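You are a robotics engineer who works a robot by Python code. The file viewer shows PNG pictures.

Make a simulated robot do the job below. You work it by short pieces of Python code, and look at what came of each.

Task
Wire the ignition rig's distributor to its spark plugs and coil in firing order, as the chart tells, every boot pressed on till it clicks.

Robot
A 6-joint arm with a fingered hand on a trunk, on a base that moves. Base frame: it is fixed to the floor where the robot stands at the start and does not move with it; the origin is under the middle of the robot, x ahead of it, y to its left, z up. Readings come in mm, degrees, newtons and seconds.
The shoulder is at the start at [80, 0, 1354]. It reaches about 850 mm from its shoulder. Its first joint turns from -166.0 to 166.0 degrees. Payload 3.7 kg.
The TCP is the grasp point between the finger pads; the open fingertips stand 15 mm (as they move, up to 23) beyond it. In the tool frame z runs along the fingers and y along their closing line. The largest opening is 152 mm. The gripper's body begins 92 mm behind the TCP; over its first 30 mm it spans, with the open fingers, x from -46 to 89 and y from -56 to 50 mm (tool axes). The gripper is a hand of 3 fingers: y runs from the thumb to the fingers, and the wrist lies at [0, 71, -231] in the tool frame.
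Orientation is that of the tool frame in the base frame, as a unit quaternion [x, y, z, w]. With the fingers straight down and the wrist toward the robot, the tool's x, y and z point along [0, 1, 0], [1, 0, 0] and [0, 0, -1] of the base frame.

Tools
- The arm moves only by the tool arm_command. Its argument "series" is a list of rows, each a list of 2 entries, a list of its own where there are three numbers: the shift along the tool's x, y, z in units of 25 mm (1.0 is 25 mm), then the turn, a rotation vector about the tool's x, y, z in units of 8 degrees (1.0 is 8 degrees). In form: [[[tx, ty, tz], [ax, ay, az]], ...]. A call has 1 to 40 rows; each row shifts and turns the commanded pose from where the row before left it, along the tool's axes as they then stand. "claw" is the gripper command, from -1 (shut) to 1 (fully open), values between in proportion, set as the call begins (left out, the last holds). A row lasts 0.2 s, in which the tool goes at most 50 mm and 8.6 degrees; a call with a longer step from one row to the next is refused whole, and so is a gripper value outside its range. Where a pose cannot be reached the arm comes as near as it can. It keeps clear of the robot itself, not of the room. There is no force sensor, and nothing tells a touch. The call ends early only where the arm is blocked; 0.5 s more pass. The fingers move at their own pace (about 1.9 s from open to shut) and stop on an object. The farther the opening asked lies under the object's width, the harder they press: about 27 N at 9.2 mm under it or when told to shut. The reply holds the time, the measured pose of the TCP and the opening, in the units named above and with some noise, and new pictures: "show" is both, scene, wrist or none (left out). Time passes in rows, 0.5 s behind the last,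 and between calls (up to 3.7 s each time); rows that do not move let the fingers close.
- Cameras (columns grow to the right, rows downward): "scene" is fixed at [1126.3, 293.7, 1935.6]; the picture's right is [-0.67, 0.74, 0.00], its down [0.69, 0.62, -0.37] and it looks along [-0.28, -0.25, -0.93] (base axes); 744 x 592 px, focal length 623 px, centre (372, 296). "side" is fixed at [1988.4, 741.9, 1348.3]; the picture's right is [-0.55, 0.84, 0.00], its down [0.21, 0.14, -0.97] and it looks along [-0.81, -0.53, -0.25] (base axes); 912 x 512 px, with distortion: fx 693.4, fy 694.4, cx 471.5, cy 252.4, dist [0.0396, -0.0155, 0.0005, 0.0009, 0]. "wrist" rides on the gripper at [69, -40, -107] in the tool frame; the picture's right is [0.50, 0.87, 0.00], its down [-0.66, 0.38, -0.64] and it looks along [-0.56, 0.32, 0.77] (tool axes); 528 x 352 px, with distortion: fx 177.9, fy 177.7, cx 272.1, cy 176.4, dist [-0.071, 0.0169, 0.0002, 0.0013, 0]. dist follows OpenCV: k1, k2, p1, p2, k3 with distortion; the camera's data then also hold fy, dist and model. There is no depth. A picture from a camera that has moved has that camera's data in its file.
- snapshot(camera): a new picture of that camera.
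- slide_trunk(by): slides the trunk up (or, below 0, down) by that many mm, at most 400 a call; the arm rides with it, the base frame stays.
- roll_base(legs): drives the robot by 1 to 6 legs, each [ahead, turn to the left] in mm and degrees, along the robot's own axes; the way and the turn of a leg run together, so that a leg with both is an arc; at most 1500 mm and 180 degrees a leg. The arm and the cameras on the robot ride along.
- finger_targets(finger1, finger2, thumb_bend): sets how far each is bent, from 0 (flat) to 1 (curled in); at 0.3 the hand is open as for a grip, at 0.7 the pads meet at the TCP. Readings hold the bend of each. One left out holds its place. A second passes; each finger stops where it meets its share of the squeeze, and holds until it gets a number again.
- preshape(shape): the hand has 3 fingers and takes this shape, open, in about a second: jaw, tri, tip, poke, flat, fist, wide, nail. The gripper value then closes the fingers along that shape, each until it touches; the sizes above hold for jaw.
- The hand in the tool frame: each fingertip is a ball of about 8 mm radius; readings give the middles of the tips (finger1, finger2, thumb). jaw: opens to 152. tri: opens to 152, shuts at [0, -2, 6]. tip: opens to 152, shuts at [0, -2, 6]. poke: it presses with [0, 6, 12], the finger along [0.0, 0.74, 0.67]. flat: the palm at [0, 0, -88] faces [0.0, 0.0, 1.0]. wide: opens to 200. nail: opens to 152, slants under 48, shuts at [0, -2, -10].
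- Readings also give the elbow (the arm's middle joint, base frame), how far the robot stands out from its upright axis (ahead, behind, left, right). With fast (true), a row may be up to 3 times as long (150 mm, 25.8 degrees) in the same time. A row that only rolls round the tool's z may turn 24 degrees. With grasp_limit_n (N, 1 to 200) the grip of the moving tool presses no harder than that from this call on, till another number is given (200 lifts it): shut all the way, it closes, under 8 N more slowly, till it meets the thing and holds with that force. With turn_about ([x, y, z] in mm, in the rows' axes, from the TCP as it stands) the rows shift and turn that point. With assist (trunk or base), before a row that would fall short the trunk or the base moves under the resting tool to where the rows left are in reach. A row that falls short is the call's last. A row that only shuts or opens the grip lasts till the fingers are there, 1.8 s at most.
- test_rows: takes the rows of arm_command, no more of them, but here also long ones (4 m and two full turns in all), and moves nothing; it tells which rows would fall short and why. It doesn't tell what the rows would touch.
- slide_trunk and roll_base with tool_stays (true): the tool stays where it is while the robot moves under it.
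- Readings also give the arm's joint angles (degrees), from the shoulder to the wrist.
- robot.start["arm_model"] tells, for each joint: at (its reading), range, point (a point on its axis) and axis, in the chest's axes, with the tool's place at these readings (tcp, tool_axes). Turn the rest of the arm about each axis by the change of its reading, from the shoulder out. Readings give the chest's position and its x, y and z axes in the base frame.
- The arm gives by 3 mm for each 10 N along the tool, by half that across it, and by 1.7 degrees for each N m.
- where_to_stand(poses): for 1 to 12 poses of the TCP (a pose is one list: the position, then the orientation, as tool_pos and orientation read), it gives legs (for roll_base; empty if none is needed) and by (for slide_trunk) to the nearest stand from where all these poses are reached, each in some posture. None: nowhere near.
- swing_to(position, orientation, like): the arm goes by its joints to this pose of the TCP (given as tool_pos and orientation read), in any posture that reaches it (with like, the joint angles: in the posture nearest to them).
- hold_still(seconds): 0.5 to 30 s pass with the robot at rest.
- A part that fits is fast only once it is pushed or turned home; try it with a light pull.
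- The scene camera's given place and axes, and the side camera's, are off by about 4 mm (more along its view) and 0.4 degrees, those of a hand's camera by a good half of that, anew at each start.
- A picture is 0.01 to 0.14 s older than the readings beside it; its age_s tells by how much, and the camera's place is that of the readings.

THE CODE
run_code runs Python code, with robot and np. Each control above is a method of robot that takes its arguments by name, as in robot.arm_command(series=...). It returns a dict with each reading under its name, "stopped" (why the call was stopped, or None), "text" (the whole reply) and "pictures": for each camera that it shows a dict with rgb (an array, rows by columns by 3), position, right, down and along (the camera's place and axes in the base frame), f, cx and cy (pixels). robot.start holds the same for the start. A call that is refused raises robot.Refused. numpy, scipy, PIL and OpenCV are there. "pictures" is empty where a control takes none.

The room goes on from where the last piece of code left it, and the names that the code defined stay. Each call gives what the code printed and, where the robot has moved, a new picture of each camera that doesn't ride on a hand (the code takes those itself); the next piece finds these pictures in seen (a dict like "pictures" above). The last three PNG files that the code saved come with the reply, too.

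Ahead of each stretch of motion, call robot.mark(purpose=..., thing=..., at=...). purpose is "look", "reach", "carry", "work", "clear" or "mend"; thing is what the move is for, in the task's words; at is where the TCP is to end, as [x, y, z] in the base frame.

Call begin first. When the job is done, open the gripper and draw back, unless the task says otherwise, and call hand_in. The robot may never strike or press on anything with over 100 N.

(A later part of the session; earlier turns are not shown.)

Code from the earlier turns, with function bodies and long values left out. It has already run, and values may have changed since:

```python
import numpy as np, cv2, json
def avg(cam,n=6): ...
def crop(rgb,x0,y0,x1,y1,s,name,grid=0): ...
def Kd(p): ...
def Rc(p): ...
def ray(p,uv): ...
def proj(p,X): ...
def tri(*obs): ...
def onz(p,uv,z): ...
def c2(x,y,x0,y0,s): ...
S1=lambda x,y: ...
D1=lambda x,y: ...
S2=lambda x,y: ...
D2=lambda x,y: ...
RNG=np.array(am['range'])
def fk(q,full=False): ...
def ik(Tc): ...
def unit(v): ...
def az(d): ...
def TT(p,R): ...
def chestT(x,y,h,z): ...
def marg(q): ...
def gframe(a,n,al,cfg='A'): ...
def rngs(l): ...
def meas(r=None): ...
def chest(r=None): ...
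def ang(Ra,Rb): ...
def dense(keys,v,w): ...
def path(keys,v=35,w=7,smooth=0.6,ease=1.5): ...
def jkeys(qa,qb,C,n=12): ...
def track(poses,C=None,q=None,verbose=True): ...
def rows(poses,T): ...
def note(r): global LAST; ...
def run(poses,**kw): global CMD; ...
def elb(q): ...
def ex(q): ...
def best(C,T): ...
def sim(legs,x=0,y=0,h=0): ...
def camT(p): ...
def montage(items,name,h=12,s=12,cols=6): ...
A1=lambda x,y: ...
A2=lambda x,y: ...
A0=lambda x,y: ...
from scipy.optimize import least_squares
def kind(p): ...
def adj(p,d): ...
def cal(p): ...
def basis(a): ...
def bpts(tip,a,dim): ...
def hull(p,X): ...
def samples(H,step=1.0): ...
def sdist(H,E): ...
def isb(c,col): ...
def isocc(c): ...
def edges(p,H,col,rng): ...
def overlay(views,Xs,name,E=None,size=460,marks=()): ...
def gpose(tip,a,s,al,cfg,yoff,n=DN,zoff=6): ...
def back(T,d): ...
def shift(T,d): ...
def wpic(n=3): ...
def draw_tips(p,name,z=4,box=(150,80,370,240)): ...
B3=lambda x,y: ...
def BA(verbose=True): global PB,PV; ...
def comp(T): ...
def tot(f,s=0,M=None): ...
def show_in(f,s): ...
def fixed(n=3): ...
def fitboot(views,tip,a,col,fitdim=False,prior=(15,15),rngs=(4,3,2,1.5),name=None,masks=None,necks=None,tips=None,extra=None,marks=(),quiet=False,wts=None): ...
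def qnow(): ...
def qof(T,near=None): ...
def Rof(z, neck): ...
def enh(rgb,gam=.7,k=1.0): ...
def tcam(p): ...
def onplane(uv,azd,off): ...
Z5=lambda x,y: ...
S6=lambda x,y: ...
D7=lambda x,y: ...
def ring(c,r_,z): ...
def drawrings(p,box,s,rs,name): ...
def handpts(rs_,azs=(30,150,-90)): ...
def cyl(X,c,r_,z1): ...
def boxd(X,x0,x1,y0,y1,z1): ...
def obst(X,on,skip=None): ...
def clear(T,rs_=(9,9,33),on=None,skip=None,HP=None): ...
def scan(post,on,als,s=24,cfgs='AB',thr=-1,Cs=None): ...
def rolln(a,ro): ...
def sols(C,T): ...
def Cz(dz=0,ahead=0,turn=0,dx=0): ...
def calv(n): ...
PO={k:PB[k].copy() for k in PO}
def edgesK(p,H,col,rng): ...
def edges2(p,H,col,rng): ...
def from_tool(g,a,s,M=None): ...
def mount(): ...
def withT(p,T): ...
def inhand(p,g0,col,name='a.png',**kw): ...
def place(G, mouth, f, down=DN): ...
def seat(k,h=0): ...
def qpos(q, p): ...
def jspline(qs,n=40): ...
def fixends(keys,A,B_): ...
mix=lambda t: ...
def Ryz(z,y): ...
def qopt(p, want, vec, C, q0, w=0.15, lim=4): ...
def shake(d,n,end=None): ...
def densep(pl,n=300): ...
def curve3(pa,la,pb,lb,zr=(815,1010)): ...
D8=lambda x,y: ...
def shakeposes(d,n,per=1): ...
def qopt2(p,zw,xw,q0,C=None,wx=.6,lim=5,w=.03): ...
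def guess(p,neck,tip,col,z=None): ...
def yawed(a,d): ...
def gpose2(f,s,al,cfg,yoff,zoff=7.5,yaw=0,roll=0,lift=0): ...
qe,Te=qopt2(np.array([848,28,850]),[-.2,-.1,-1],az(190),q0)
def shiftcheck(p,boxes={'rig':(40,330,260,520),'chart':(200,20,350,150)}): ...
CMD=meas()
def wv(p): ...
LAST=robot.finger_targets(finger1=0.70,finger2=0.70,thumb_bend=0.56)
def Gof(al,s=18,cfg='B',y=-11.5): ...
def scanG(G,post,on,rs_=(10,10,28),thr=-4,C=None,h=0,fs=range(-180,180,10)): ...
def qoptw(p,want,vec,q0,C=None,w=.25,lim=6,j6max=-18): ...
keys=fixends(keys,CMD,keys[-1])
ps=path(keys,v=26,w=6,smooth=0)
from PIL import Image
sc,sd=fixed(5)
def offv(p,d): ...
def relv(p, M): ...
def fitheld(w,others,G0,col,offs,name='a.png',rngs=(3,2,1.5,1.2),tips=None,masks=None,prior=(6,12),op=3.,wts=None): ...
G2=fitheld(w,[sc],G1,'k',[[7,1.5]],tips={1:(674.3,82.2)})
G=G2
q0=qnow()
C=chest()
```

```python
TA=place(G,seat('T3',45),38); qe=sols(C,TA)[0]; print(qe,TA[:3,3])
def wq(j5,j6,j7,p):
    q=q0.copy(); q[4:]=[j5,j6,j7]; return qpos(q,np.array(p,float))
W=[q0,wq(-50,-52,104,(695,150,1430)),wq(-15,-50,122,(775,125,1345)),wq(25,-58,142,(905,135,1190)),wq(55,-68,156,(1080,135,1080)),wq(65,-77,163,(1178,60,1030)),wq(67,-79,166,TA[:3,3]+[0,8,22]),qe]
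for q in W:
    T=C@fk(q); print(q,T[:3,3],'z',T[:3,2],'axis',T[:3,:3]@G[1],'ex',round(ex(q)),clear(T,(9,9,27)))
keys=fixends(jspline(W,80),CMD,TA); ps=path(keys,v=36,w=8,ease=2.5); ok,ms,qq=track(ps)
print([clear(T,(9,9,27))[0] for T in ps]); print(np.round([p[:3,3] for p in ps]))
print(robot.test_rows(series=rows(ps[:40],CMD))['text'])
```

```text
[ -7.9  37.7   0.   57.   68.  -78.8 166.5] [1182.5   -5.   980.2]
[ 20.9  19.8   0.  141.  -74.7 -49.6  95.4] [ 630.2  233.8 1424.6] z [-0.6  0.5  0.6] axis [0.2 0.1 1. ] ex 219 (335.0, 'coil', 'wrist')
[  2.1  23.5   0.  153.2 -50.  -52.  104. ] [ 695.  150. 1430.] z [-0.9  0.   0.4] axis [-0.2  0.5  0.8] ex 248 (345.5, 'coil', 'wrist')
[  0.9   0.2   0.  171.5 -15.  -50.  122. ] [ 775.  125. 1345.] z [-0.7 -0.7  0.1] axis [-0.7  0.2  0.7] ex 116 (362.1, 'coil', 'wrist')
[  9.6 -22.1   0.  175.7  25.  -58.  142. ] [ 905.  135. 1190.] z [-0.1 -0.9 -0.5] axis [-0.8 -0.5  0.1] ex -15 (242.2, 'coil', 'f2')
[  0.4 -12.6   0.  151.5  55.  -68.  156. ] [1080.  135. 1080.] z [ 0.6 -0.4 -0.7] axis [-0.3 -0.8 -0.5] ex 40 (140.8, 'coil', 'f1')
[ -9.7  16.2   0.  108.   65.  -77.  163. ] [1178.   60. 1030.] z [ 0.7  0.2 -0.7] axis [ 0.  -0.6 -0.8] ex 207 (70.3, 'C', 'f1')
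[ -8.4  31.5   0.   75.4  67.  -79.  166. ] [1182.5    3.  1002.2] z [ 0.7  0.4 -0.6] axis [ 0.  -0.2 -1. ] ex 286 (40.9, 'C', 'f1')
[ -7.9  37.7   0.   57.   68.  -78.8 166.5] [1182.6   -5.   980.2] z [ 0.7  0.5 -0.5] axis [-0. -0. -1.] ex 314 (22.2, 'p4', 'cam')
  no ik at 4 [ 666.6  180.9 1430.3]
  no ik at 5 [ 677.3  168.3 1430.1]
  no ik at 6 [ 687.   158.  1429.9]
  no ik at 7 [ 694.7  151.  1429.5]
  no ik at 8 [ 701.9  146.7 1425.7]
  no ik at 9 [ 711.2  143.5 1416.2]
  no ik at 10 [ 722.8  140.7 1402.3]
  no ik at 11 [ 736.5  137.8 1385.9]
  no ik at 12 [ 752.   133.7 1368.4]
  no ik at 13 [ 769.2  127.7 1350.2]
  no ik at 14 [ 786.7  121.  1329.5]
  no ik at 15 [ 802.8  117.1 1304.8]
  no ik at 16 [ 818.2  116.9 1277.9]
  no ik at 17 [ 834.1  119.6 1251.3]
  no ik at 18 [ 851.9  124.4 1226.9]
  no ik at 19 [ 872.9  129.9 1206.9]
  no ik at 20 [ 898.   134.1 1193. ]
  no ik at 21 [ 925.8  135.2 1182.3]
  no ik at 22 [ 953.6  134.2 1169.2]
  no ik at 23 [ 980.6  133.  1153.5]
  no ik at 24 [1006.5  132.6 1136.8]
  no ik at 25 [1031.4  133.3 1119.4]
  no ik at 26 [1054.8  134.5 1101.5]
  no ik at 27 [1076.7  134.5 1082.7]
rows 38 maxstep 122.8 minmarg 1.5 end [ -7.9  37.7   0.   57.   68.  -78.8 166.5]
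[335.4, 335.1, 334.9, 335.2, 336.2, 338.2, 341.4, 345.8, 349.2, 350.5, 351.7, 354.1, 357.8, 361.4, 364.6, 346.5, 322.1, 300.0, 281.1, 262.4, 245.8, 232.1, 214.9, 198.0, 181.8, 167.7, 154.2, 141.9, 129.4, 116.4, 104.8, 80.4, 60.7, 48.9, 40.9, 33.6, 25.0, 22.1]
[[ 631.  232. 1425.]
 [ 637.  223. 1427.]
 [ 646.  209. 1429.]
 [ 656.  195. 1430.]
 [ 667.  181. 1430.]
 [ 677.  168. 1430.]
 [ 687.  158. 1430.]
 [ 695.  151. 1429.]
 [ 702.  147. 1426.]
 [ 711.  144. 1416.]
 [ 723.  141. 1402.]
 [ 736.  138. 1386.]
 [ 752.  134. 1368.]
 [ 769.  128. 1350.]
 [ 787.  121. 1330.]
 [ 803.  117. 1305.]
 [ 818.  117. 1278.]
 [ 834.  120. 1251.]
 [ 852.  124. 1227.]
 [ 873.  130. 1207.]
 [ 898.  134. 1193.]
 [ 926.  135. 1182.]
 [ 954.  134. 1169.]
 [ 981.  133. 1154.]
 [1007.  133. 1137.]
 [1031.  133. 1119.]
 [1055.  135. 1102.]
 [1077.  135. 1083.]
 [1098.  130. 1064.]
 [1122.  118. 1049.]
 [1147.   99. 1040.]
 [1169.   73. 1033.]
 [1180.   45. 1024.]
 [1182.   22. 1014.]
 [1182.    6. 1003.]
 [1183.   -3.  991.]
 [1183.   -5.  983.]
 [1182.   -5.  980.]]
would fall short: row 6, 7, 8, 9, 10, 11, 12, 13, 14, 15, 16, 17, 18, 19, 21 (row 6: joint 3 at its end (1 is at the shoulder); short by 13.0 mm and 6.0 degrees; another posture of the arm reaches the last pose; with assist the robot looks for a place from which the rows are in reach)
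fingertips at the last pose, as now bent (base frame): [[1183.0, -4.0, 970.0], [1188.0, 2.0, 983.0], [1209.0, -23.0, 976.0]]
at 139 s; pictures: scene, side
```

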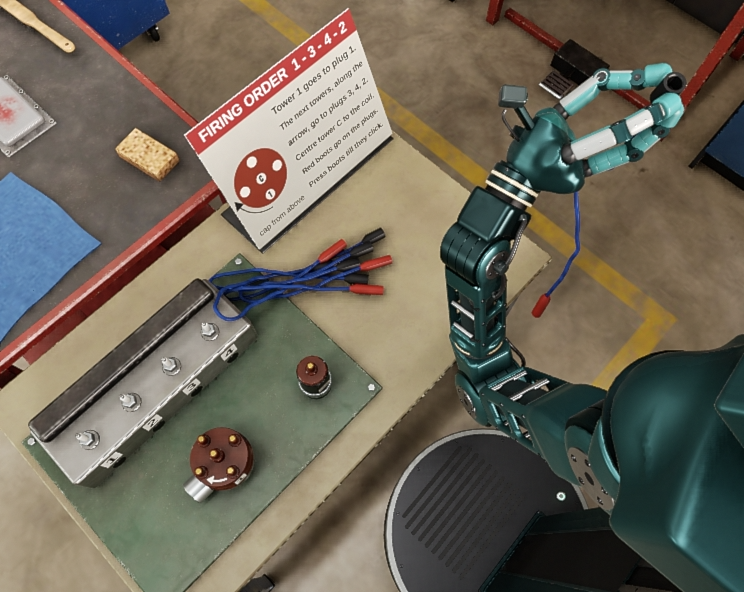

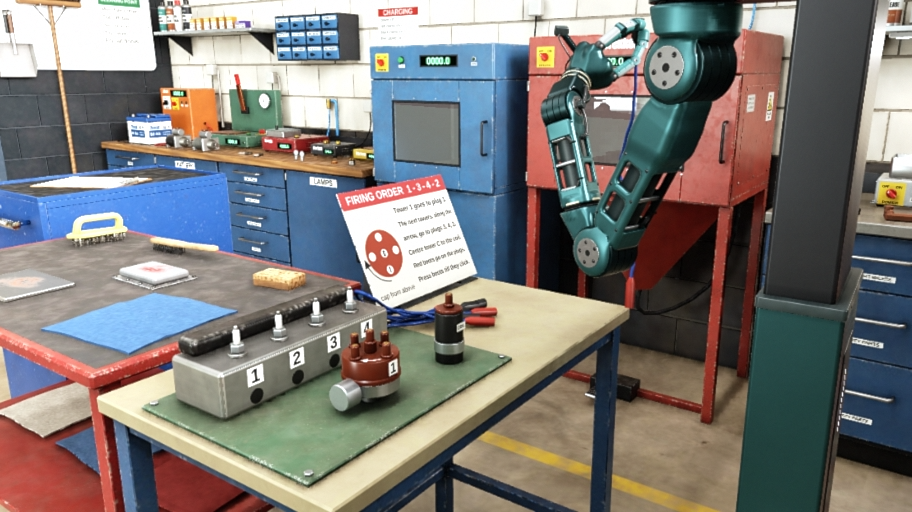

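```python
def wq2(j5,j6,j7,p,C=None,wp=(.5,.25,1),j4=141,exm=32,w6=.15,w5=.4):
    C=chest() if C is None else C; p=np.array(p,float)
    def f(x):
        q=np.array([x[0],x[1],0,x[2],x[4],x[3],j7]); T=C@fk(q); return np.r_[(T[:3,3]-p)*wp,(x[3]-j6)*w6,(x[4]-j5)*w5,max(0,exm-ex(q))*2]
    s=least_squares(f,[0,15,120,np.clip(j6,-107,49),j5],bounds=([-150,-60,20,-108,-160],[150,118,j4,50,160])).x
    return np.array([s[0],s[1],0,s[2],s[4],s[3],j7])
W=[q0,wq2(-60,-65,104,(690,140,1425)),wq2(-35,-85,120,(760,105,1340)),wq2(10,-95,140,(900,110,1190)),wq2(50,-85,156,(1080,125,1080)),wq2(65,-79,163,(1178,60,1030)),wq(67,-79,166,TA[:3,3]+[0,8,22]),qe]
for q in W:
    T=C@fk(q); print(q,T[:3,3],'z',T[:3,2],'axis',T[:3,:3]@G[1],'ex',round(ex(q)),clear(T,(9,9,27)))
keys=fixends(jspline(W,80),CMD,TA); ps=path(keys,v=36,w=8,ease=2.5); ok,ms,qq=track(ps)
print(np.round([p[:3,3] for p in ps]).tolist())
print(robot.test_rows(series=rows(ps[:40],CMD))['text'])
```

```text
[ 20.9  19.8   0.  141.  -74.7 -49.6  95.4] [ 630.2  233.8 1424.6] z [-0.6  0.5  0.6] axis [0.2 0.1 1. ] ex 219 (335.0, 'coil', 'wrist')
[ -0.6  30.6   0.  141.  -68.  -59.6 104. ] [ 689.   134.6 1425.1] z [-0.9  0.2  0.3] axis [-0.1  0.4  0.9] ex 284 (340.6, 'coil', 'wrist')
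[ -10.7   54.4    0.   141.   -64.  -108.   120. ] [ 757.3   80.4 1339.9] z [-0.8 -0.1 -0.6] axis [-0.9  0.4  0.3] ex 373 (402.3, 'coil', 'f2')
[ -27.9   31.     0.   141.   -51.2 -108.   140. ] [ 899.7   44.  1188.2] z [-0.7 -0.3 -0.7] axis [-1.  -0.1  0.2] ex 262 (221.0, 'coil', 'f2')
[  -6.1   16.8    0.   141.    59.  -108.   156. ] [1081.5  114.4 1079.4] z [ 0.4 -0.1 -0.9] axis [-0.1 -0.9 -0.5] ex 212 (137.6, 'coil', 'f1')
[ -9.9  17.7   0.  106.7  65.  -79.  163. ] [1178.   60. 1030.] z [ 0.7  0.2 -0.7] axis [ 0.  -0.5 -0.8] ex 215 (70.4, 'C', 'f1')
[ -8.4  31.5   0.   75.4  67.  -79.  166. ] [1182.5    3.  1002.2] z [ 0.7  0.4 -0.6] axis [ 0.  -0.2 -1. ] ex 286 (40.9, 'C', 'f1')
[ -7.9  37.7   0.   57.   68.  -78.8 166.5] [1182.6   -5.   980.2] z [ 0.7  0.5 -0.5] axis [-0. -0. -1.] ex 314 (22.2, 'p4', 'cam')
rows 40 maxstep 13.6 minmarg 5.5 end [ -7.9  37.7   0.   57.   68.  -78.8 166.5]
[[632.0, 229.0, 1425.0], [640.0, 214.0, 1427.0], [653.0, 190.0, 1428.0], [667.0, 168.0, 1428.0], [680.0, 148.0, 1426.0], [688.0, 134.0, 1423.0], [691.0, 125.0, 1416.0], [692.0, 119.0, 1404.0], [696.0, 113.0, 1391.0], [703.0, 108.0, 1377.0], [715.0, 101.0, 1363.0], [734.0, 93.0, 1350.0], [761.0, 78.0, 1336.0], [789.0, 64.0, 1318.0], [814.0, 54.0, 1295.0], [838.0, 48.0, 1269.0], [861.0, 45.0, 1241.0], [883.0, 45.0, 1213.0], [903.0, 41.0, 1183.0], [922.0, 33.0, 1157.0], [939.0, 25.0, 1137.0], [957.0, 21.0, 1121.0], [975.0, 21.0, 1106.0], [994.0, 25.0, 1094.0], [1011.0, 32.0, 1085.0], [1028.0, 44.0, 1078.0], [1044.0, 58.0, 1075.0], [1059.0, 76.0, 1074.0], [1072.0, 96.0, 1076.0], [1091.0, 111.0, 1080.0], [1116.0, 104.0, 1080.0], [1140.0, 90.0, 1075.0], [1159.0, 75.0, 1064.0], [1173.0, 64.0, 1045.0], [1178.0, 56.0, 1021.0], [1181.0, 36.0, 1007.0], [1182.0, 9.0, 1001.0], [1183.0, -3.0, 991.0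], [1183.0, -5.0, 983.0], [1182.0, -5.0, 980.0]]
every row is in reach
fingertips at the last pose, as now bent (base frame): [[1183.0, -4.0, 970.0], [1188.0, 2.0, 983.0], [1208.0, -23.0, 976.0]]
at 139 s; pictures: scene, side
```

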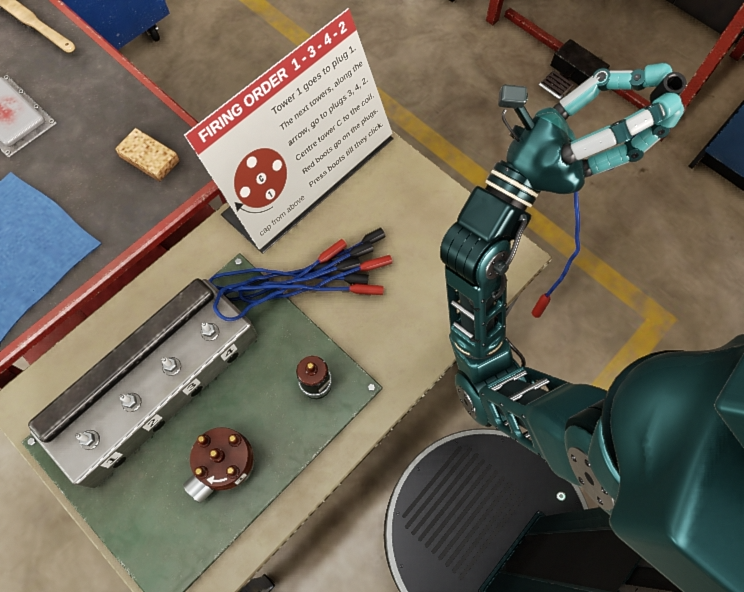

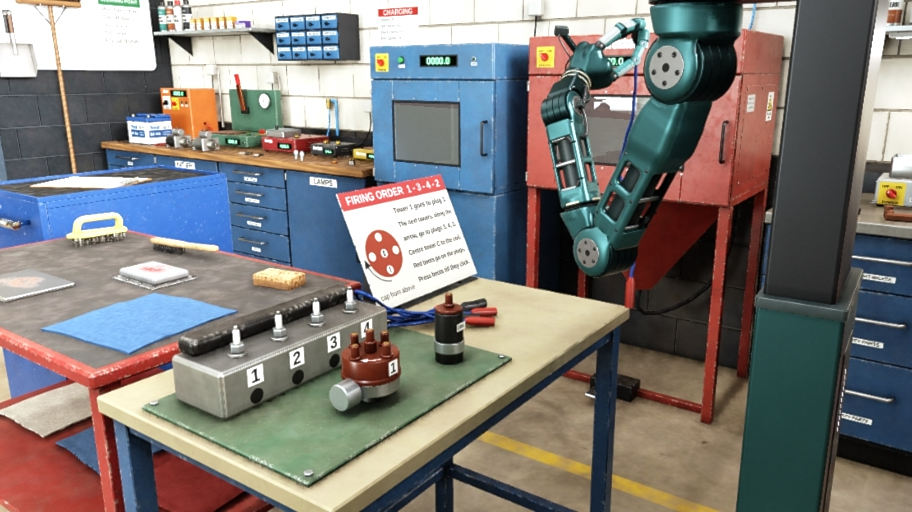

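```python
W=[q0,wq2(-62,-65,104,(690,140,1420)),wq2(-58,-100,118,(755,115,1290)),wq2(-35,-108,135,(850,95,1140),w5=.8),wq2(10,-108,148,(965,95,1070),w5=.8),wq2(52,-95,158,(1095,105,1045)),wq2(65,-80,164,(1172,52,1022)),wq(67,-79,166,TA[:3,3]+[0,6,18]),qe]
for q in W:
    T=C@fk(q); print(q,T[:3,3],'z',T[:3,2],'axis',T[:3,:3]@G[1],'ex',round(ex(q)),clear(T,(9,9,27)))
keys=fixends(jspline(W,80),CMD,TA); ps=path(keys,v=38,w=8.2,ease=2.5); ok,ms,qq=track(ps)
print(np.round([p[:3,3] for p in ps]).tolist())
print(robot.test_rows(series=rows(ps[:40],CMD))['text'])
```

```text
[ 20.9  19.8   0.  141.  -74.7 -49.6  95.4] [ 630.2  233.8 1424.6] z [-0.6  0.5  0.6] axis [0.2 0.1 1. ] ex 219 (335.0, 'coil', 'wrist')
[ -1.   30.7   0.  141.  -68.7 -61.2 104. ] [ 689.1  135.5 1420.1] z [-0.9  0.2  0.3] axis [-0.2  0.4  0.9] ex 284 (340.5, 'coil', 'wrist')
[ -11.4   44.9    0.   141.   -69.5 -108.   118. ] [ 753.9  106.  1289.9] z [-0.8  0.1 -0.6] axis [-0.8  0.4  0.4] ex 340 (362.4, 'coil', 'f2')
[ -19.7   22.2    0.   141.   -43.6 -108.   135. ] [ 848.6   58.1 1138.6] z [-0.7 -0.2 -0.7] axis [-0.9 -0.1  0.3] ex 232 (197.5, 'coil', 'f2')
[ -11.7   17.8    0.   141.     8.3 -108.   148. ] [ 967.4   33.8 1067.2] z [-0.2 -0.3 -0.9] axis [-0.7 -0.7 -0.2] ex 215 (95.3, 'coil', 'f2')
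[ -6.8   9.4   0.  137.   52.  -95.  158. ] [1095.  105. 1045.] z [ 0.4 -0.1 -0.9] axis [-0.2 -0.8 -0.6] ex 169 (109.3, 'coil', 'f1')
[ -8.9  19.2   0.  102.8  65.  -80.  164. ] [1172.   52. 1022.] z [ 0.7  0.2 -0.7] axis [ 0.  -0.5 -0.9] ex 224 (62.7, 'C', 'f1')
[ -8.3  32.4   0.   72.7  67.  -79.  166. ] [1182.5    1.   998.2] z [ 0.7  0.4 -0.6] axis [ 0.  -0.2 -1. ] ex 290 (38.0, 'C', 'f1')
[ -7.9  37.7   0.   57.   68.  -78.8 166.5] [1182.6   -5.   980.2] z [ 0.7  0.5 -0.5] axis [-0. -0. -1.] ex 314 (22.2, 'p4', 'cam')
rows 36 maxstep 13.2 minmarg 5.5 end [ -7.9  37.7   0.   57.   68.  -78.8 166.5]
[[632.0, 229.0, 1425.0], [640.0, 214.0, 1427.0], [653.0, 191.0, 1428.0], [667.0, 168.0, 1427.0], [680.0, 148.0, 1424.0], [689.0, 134.0, 1415.0], [693.0, 127.0, 1399.0], [696.0, 122.0, 1379.0], [703.0, 119.0, 1356.0], [714.0, 116.0, 1333.0], [730.0, 112.0, 1311.0], [755.0, 104.0, 1287.0], [777.0, 90.0, 1260.0], [795.0, 79.0, 1229.0], [812.0, 71.0, 1197.0], [830.0, 65.0, 1165.0], [852.0, 56.0, 1137.0], [875.0, 44.0, 1117.0], [897.0, 35.0, 1102.0], [918.0, 29.0, 1089.0], [941.0, 29.0, 1078.0], [965.0, 34.0, 1068.0], [989.0, 44.0, 1058.0], [1014.0, 58.0, 1049.0], [1039.0, 73.0, 1042.0], [1064.0, 89.0, 1040.0], [1088.0, 101.0, 1043.0], [1114.0, 101.0, 1047.0], [1137.0, 89.0, 1045.0], [1157.0, 72.0, 1036.0], [1170.0, 53.0, 1023.0], [1177.0, 31.0, 1011.0], [1181.0, 9.0, 1001.0], [1183.0, -2.0, 990.0], [1183.0, -5.0, 983.0], [1182.0, -5.0, 980.0]]
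every row is in reach
fingertips at the last pose, as now bent (base frame): [[1183.0, -4.0, 969.0], [1188.0, 2.0, 983.0], [1208.0, -23.0, 976.0]]
at 139 s; pictures: scene, side
```

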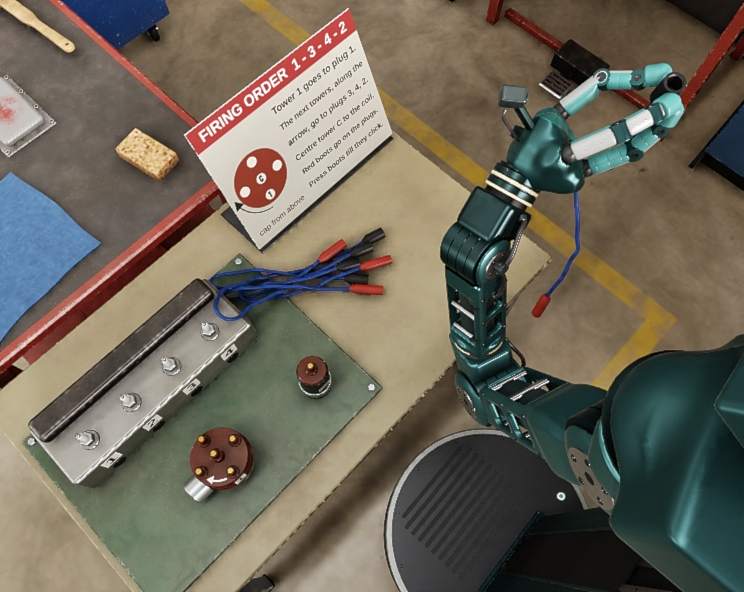

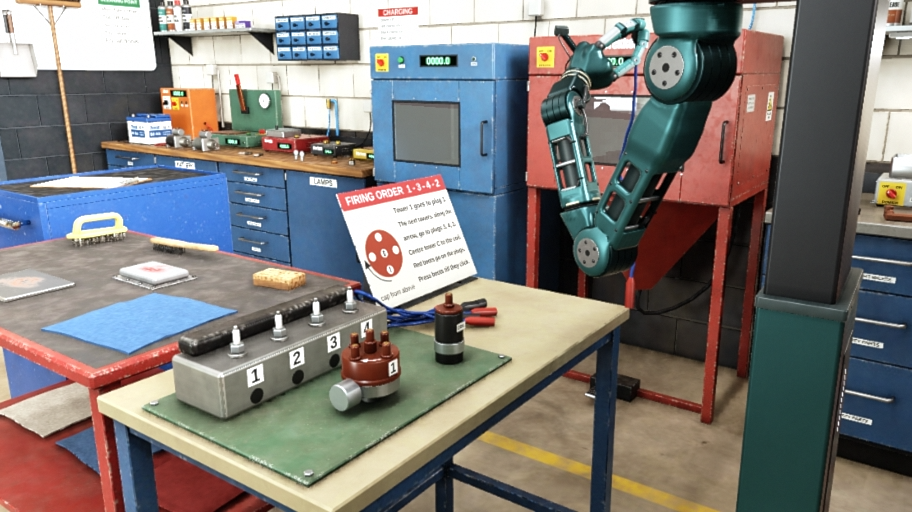

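```python
i0=int(np.argmin([np.linalg.norm(k[:3,3]-[850,58,1139]) for k in keys]))
pa=path(keys[:i0+1],v=36,w=8,ease=1.5); keysB=keys[i0:]
robot.mark(purpose="carry",thing="black boot of the first lead to tower 3",at=TA[:3,3].round().tolist())
r=run(pa); print(LAST['fingertips'])
```

```text
t 142.8 pos [847.4, 56.1, 1141.9] dev [ 1.7 -3.7  0.8] ang [-0.1  0.1 -0.1] q [-19.9, 22.3, 0.0, 140.4, -44.8, -107.4, 135.0] stopped None
[[8.5, 3.6, 6.8], [-7.9, 5.2, 6.8], [0.1, -26.6, 10.9]]
at 143 s; pictures: scene, side
```

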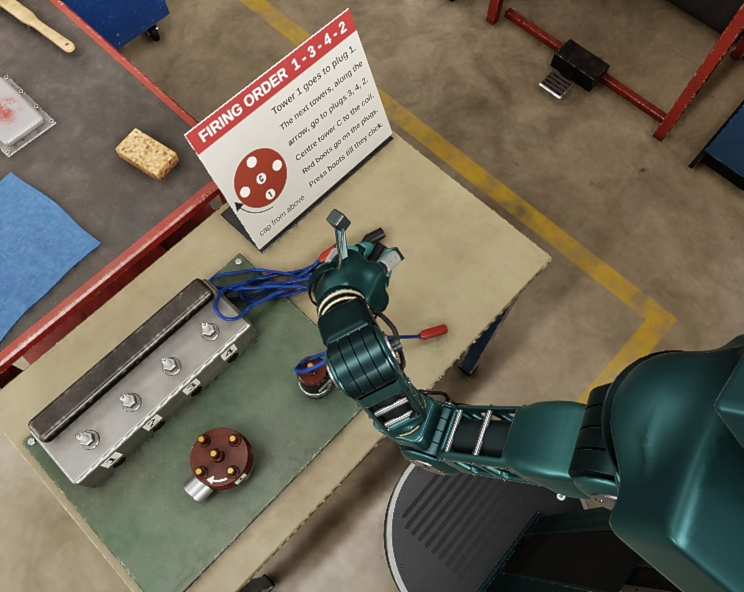

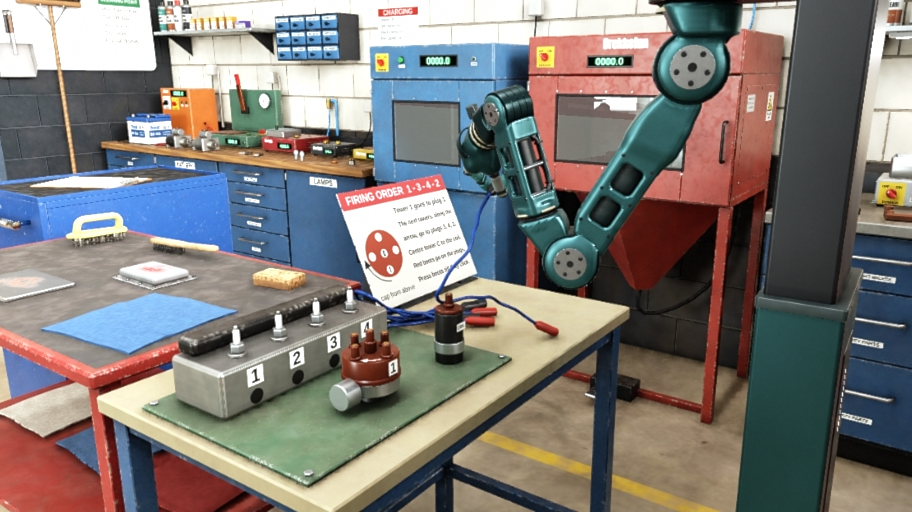

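```python
sc,sd=fixed(3)
crop(sc['rgb'],270,290,470,420,6,'a.png',10); crop(sd['rgb'],400,180,580,370,5,'b.png',10)
w=wpic(2); Image.fromarray(w['rgb']).resize((1056,704),Image.LANCZOS).save('c.png')
```

```text
at 143 s; pictures: a.png, b.png, c.png
```

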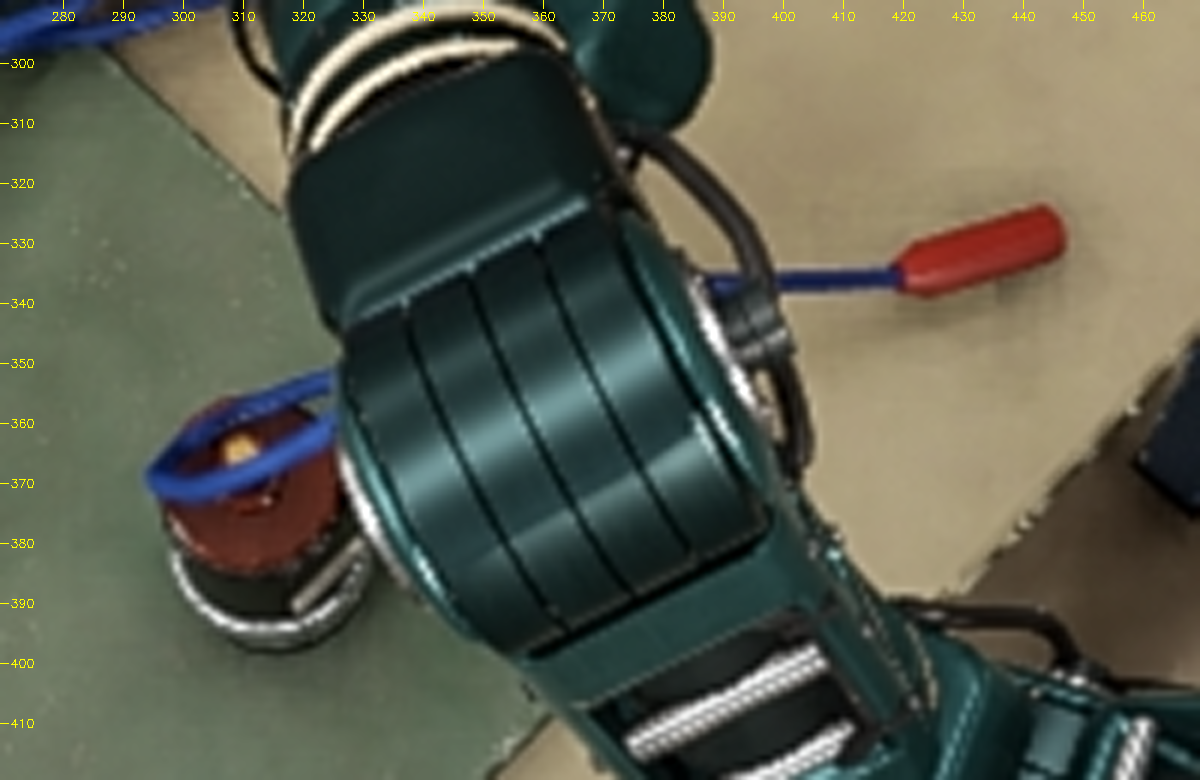

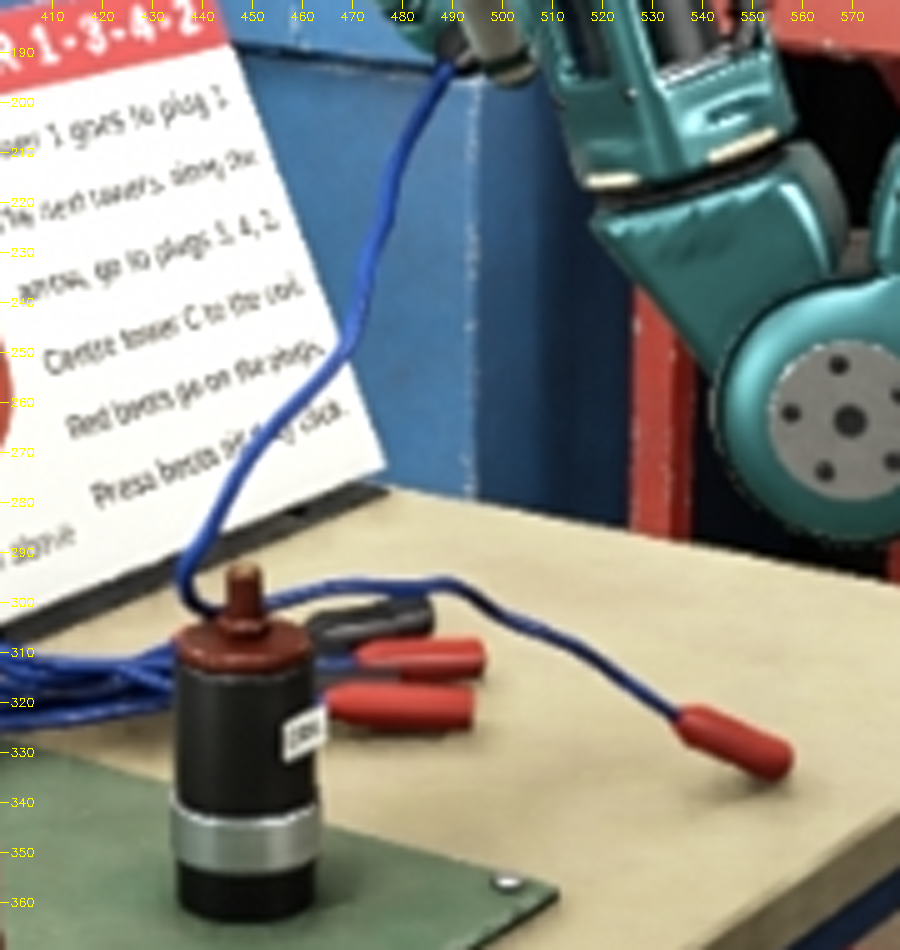

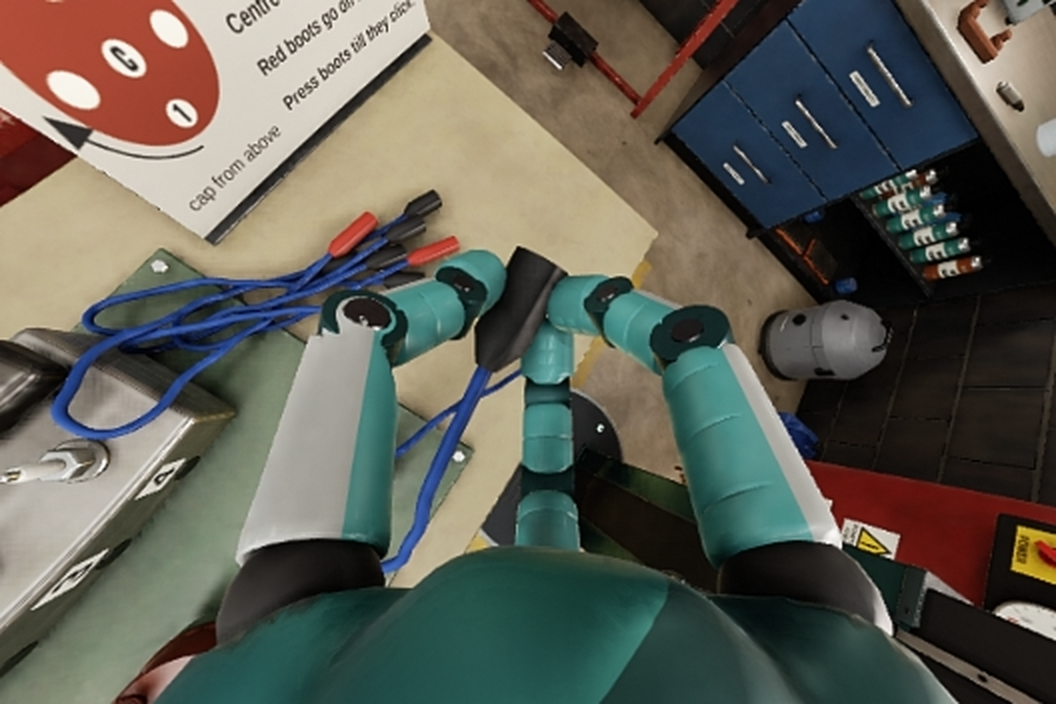

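```python
q0=qnow()
W=[q0,wq2(5,-108,147,(975,25,1100),w5=.8),wq2(50,-95,158,(1105,35,1055)),wq(65,-82,164,(1170,10,1015)),qe]
for q in W:
    T=C@fk(q); print(q,T[:3,3],'z',T[:3,2],'axis',T[:3,:3]@G[1],'ex',round(ex(q)),clear(T,(9,9,27)))
keys=fixends(jspline(W,60),CMD,TA); ps=path(keys,v=34,w=8,ease=2.); ok,ms,qq=track(ps)
print([clear(T,(9,9,27))[0] for T in ps]); t=robot.test_rows(series=rows(ps,CMD))['text']; print(t)
if ok and t.startswith('every'):
    r=run(ps); print(LAST['fingertips'])
    sc,sd=fixed(4); w=wpic(3)
    crop(sc['rgb'],150,370,330,520,6,'a.png',10); crop(sd['rgb'],320,240,480,400,6,'b.png',10); Image.fromarray(w['rgb']).resize((1584,1056),Image.LANCZOS).save('c.png')
```

```text
[ -19.9   22.3    0.   140.4  -44.8 -107.4  135. ] [ 847.    57.5 1140.5] z [-0.7 -0.2 -0.7] axis [-0.9 -0.1  0.3] ex 232 (198.7, 'coil', 'f2')
[ -14.    22.     0.   141.     4.6 -108.   147. ] [ 974.6   14.8 1098.2] z [-0.2 -0.4 -0.9] axis [-0.7 -0.7 -0.1] ex 236 (125.5, 'coil', 'f2')
[ -7.6  21.5   0.  121.4  50.  -95.  158. ] [1104.2   35.1 1053.6] z [ 0.4 -0.1 -0.9] axis [-0.2 -0.8 -0.6] ex 236 (113.3, 'coil', 'f1')
[ -7.9  28.9   0.   85.4  65.  -82.  164. ] [1169.2   10.1 1013.6] z [ 0.6  0.3 -0.7] axis [-0.  -0.4 -0.9] ex 274 (54.4, 'C', 'f1')
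[ -7.9  37.7   0.   57.   68.  -78.8 166.5] [1182.6   -5.   980.2] z [ 0.7  0.5 -0.5] axis [-0. -0. -1.] ex 314 (22.2, 'p4', 'cam')
rows 20 maxstep 10.5 minmarg 5.4 end [ -7.8  37.7   0.   56.7  68.1 -78.8 166.2]
[196.4, 184.5, 167.5, 151.1, 138.1, 128.5, 120.4, 114.2, 111.2, 111.7, 112.8, 113.0, 101.5, 88.1, 72.8, 58.4, 44.9, 34.3, 25.3, 22.1]
every row is in reach
fingertips at the last pose, as now bent (base frame): [[1184.0, -4.0, 970.0], [1189.0, 2.0, 983.0], [1209.0, -23.0, 976.0]]
t 147.1 pos [1185.7, -8.7, 981.2] dev [ 3.2 -3.7  1. ] ang [-0.  -0.1 -0. ] q [-8.0, 38.5, 0.0, 55.6, 68.2, -78.4, 165.9] stopped None
[[7.4, 4.3, 6.1], [-7.4, 3.6, 5.6], [0.2, -26.6, 11.0]]
at 148 s; pictures: scene, side, a.png, b.png, c.png
```

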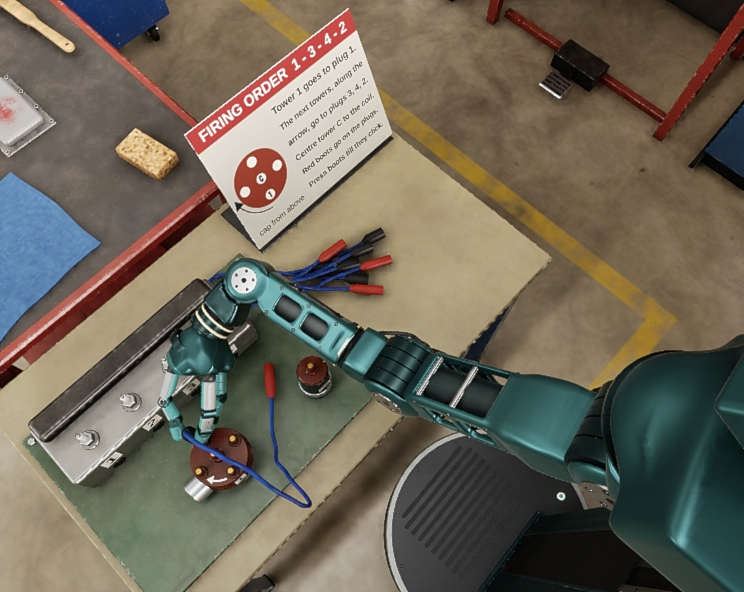

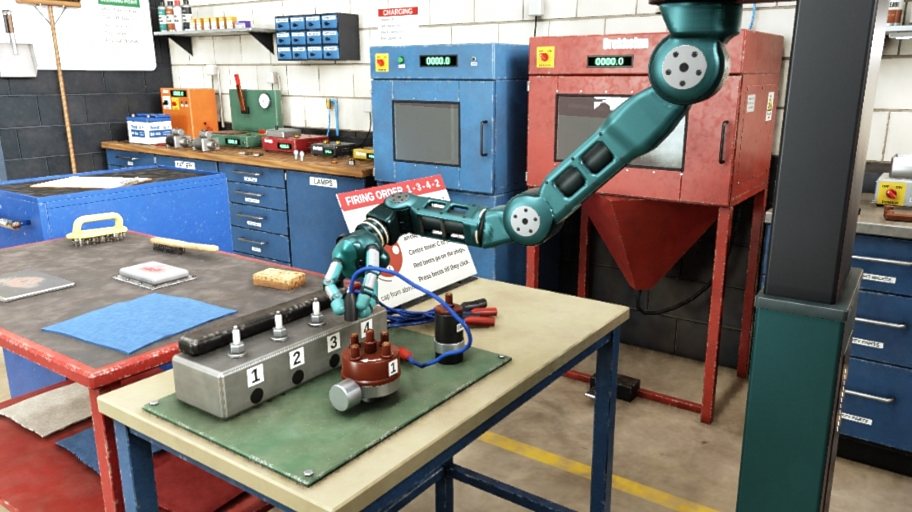

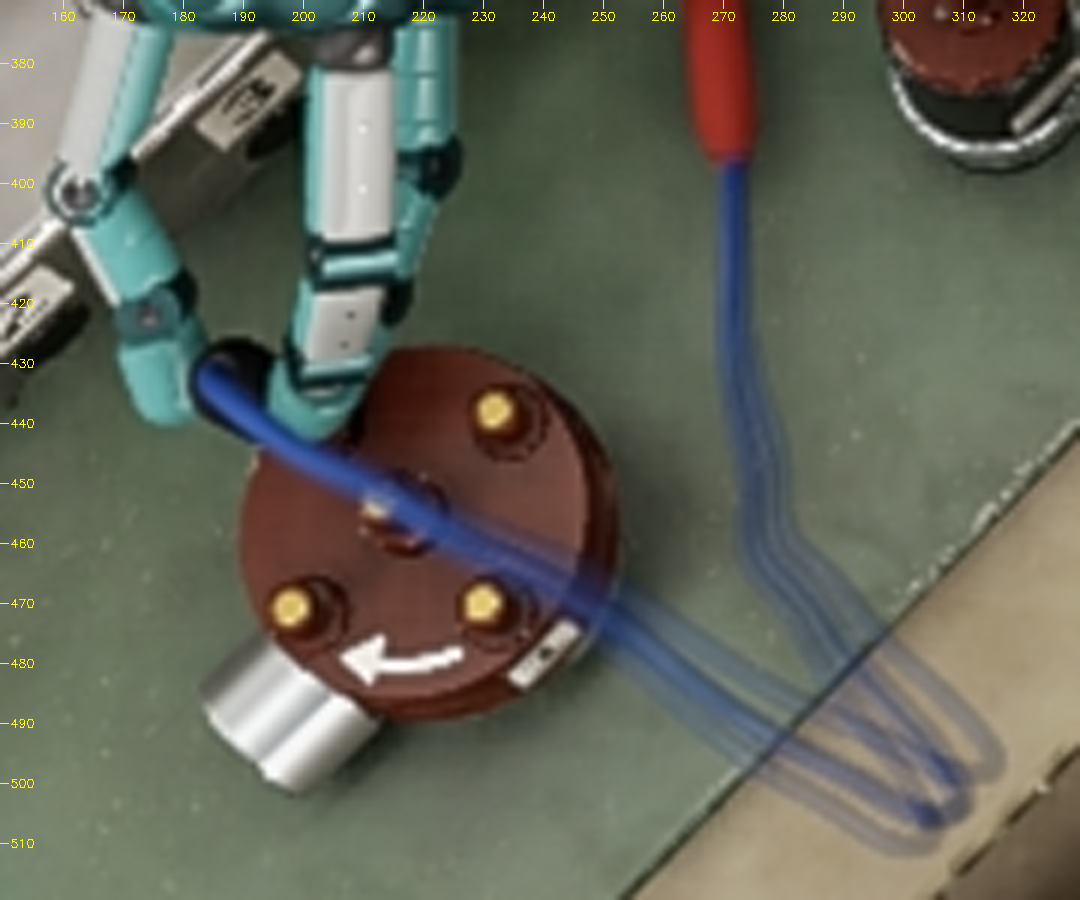

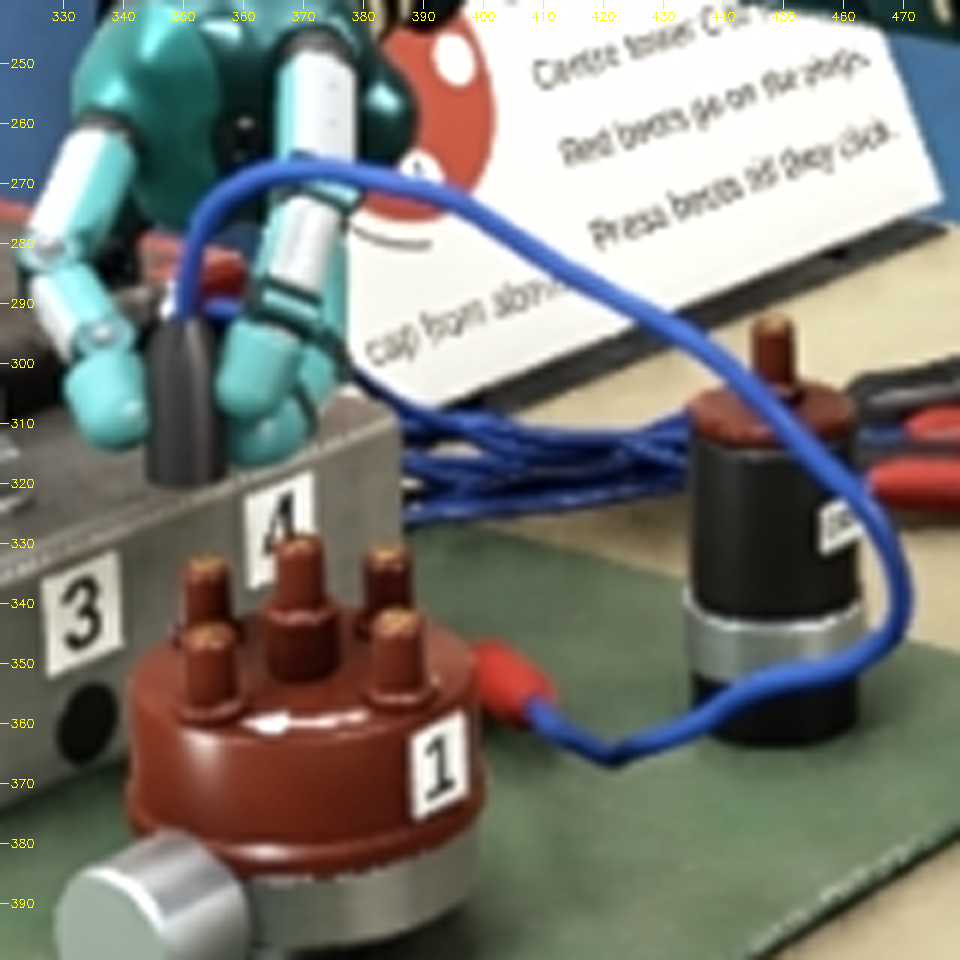

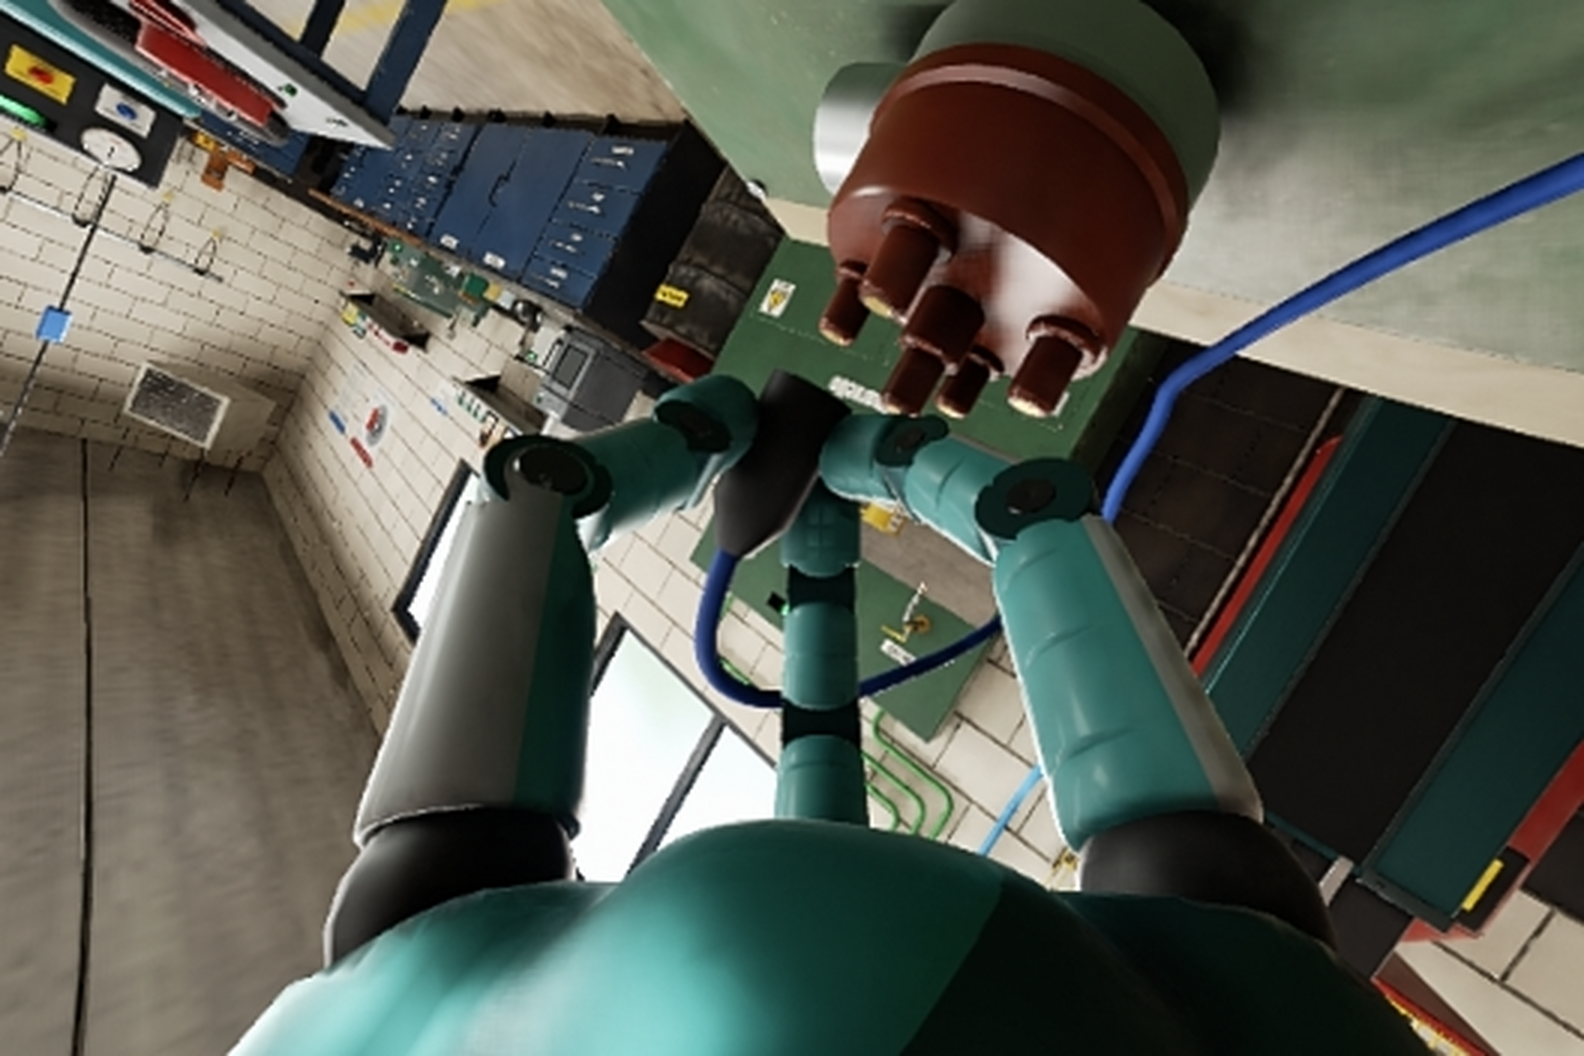

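```python
np.set_printoptions(precision=1,suppress=True)
sc,sd=fixed(5); w=wpic(4); M=meas(); print(M[:3,3],CMD[:3,3])
t0=M[:3,:3]@G[0]+M[:3,3]; a0=M[:3,:3]@G[1]; print('pred',t0,a0*100)
f1=fitboot([wv(w),sc,sd],t0,a0,'k',name='a.png',rngs=(3,2,1.5,1.2))
rs=[ring(PO[k],6.5,PO[k][2]-dz) for k in ('T1','T2','T3','T4','C') for dz in (1.5,19)]
drawrings(wv(w),(240,50,380,190),8,rs,'b.png'); drawrings(sd,(335,285,405,365),12,rs,'c.png')
```

```text
[1185.7   -8.7  981.2] [1182.5   -5.   980.2]
pred [1201.   -12.5  959.7] [   0.2   -0.  -100. ]
tip [1202.    -8.2  959.8] az 93.3 el -83.4 a [ -0.7  11.5 -99.3] [(122, 0.55), (14, 0.49), (79, 0.6)]
at 148 s; pictures: a.png, b.png, c.png
```

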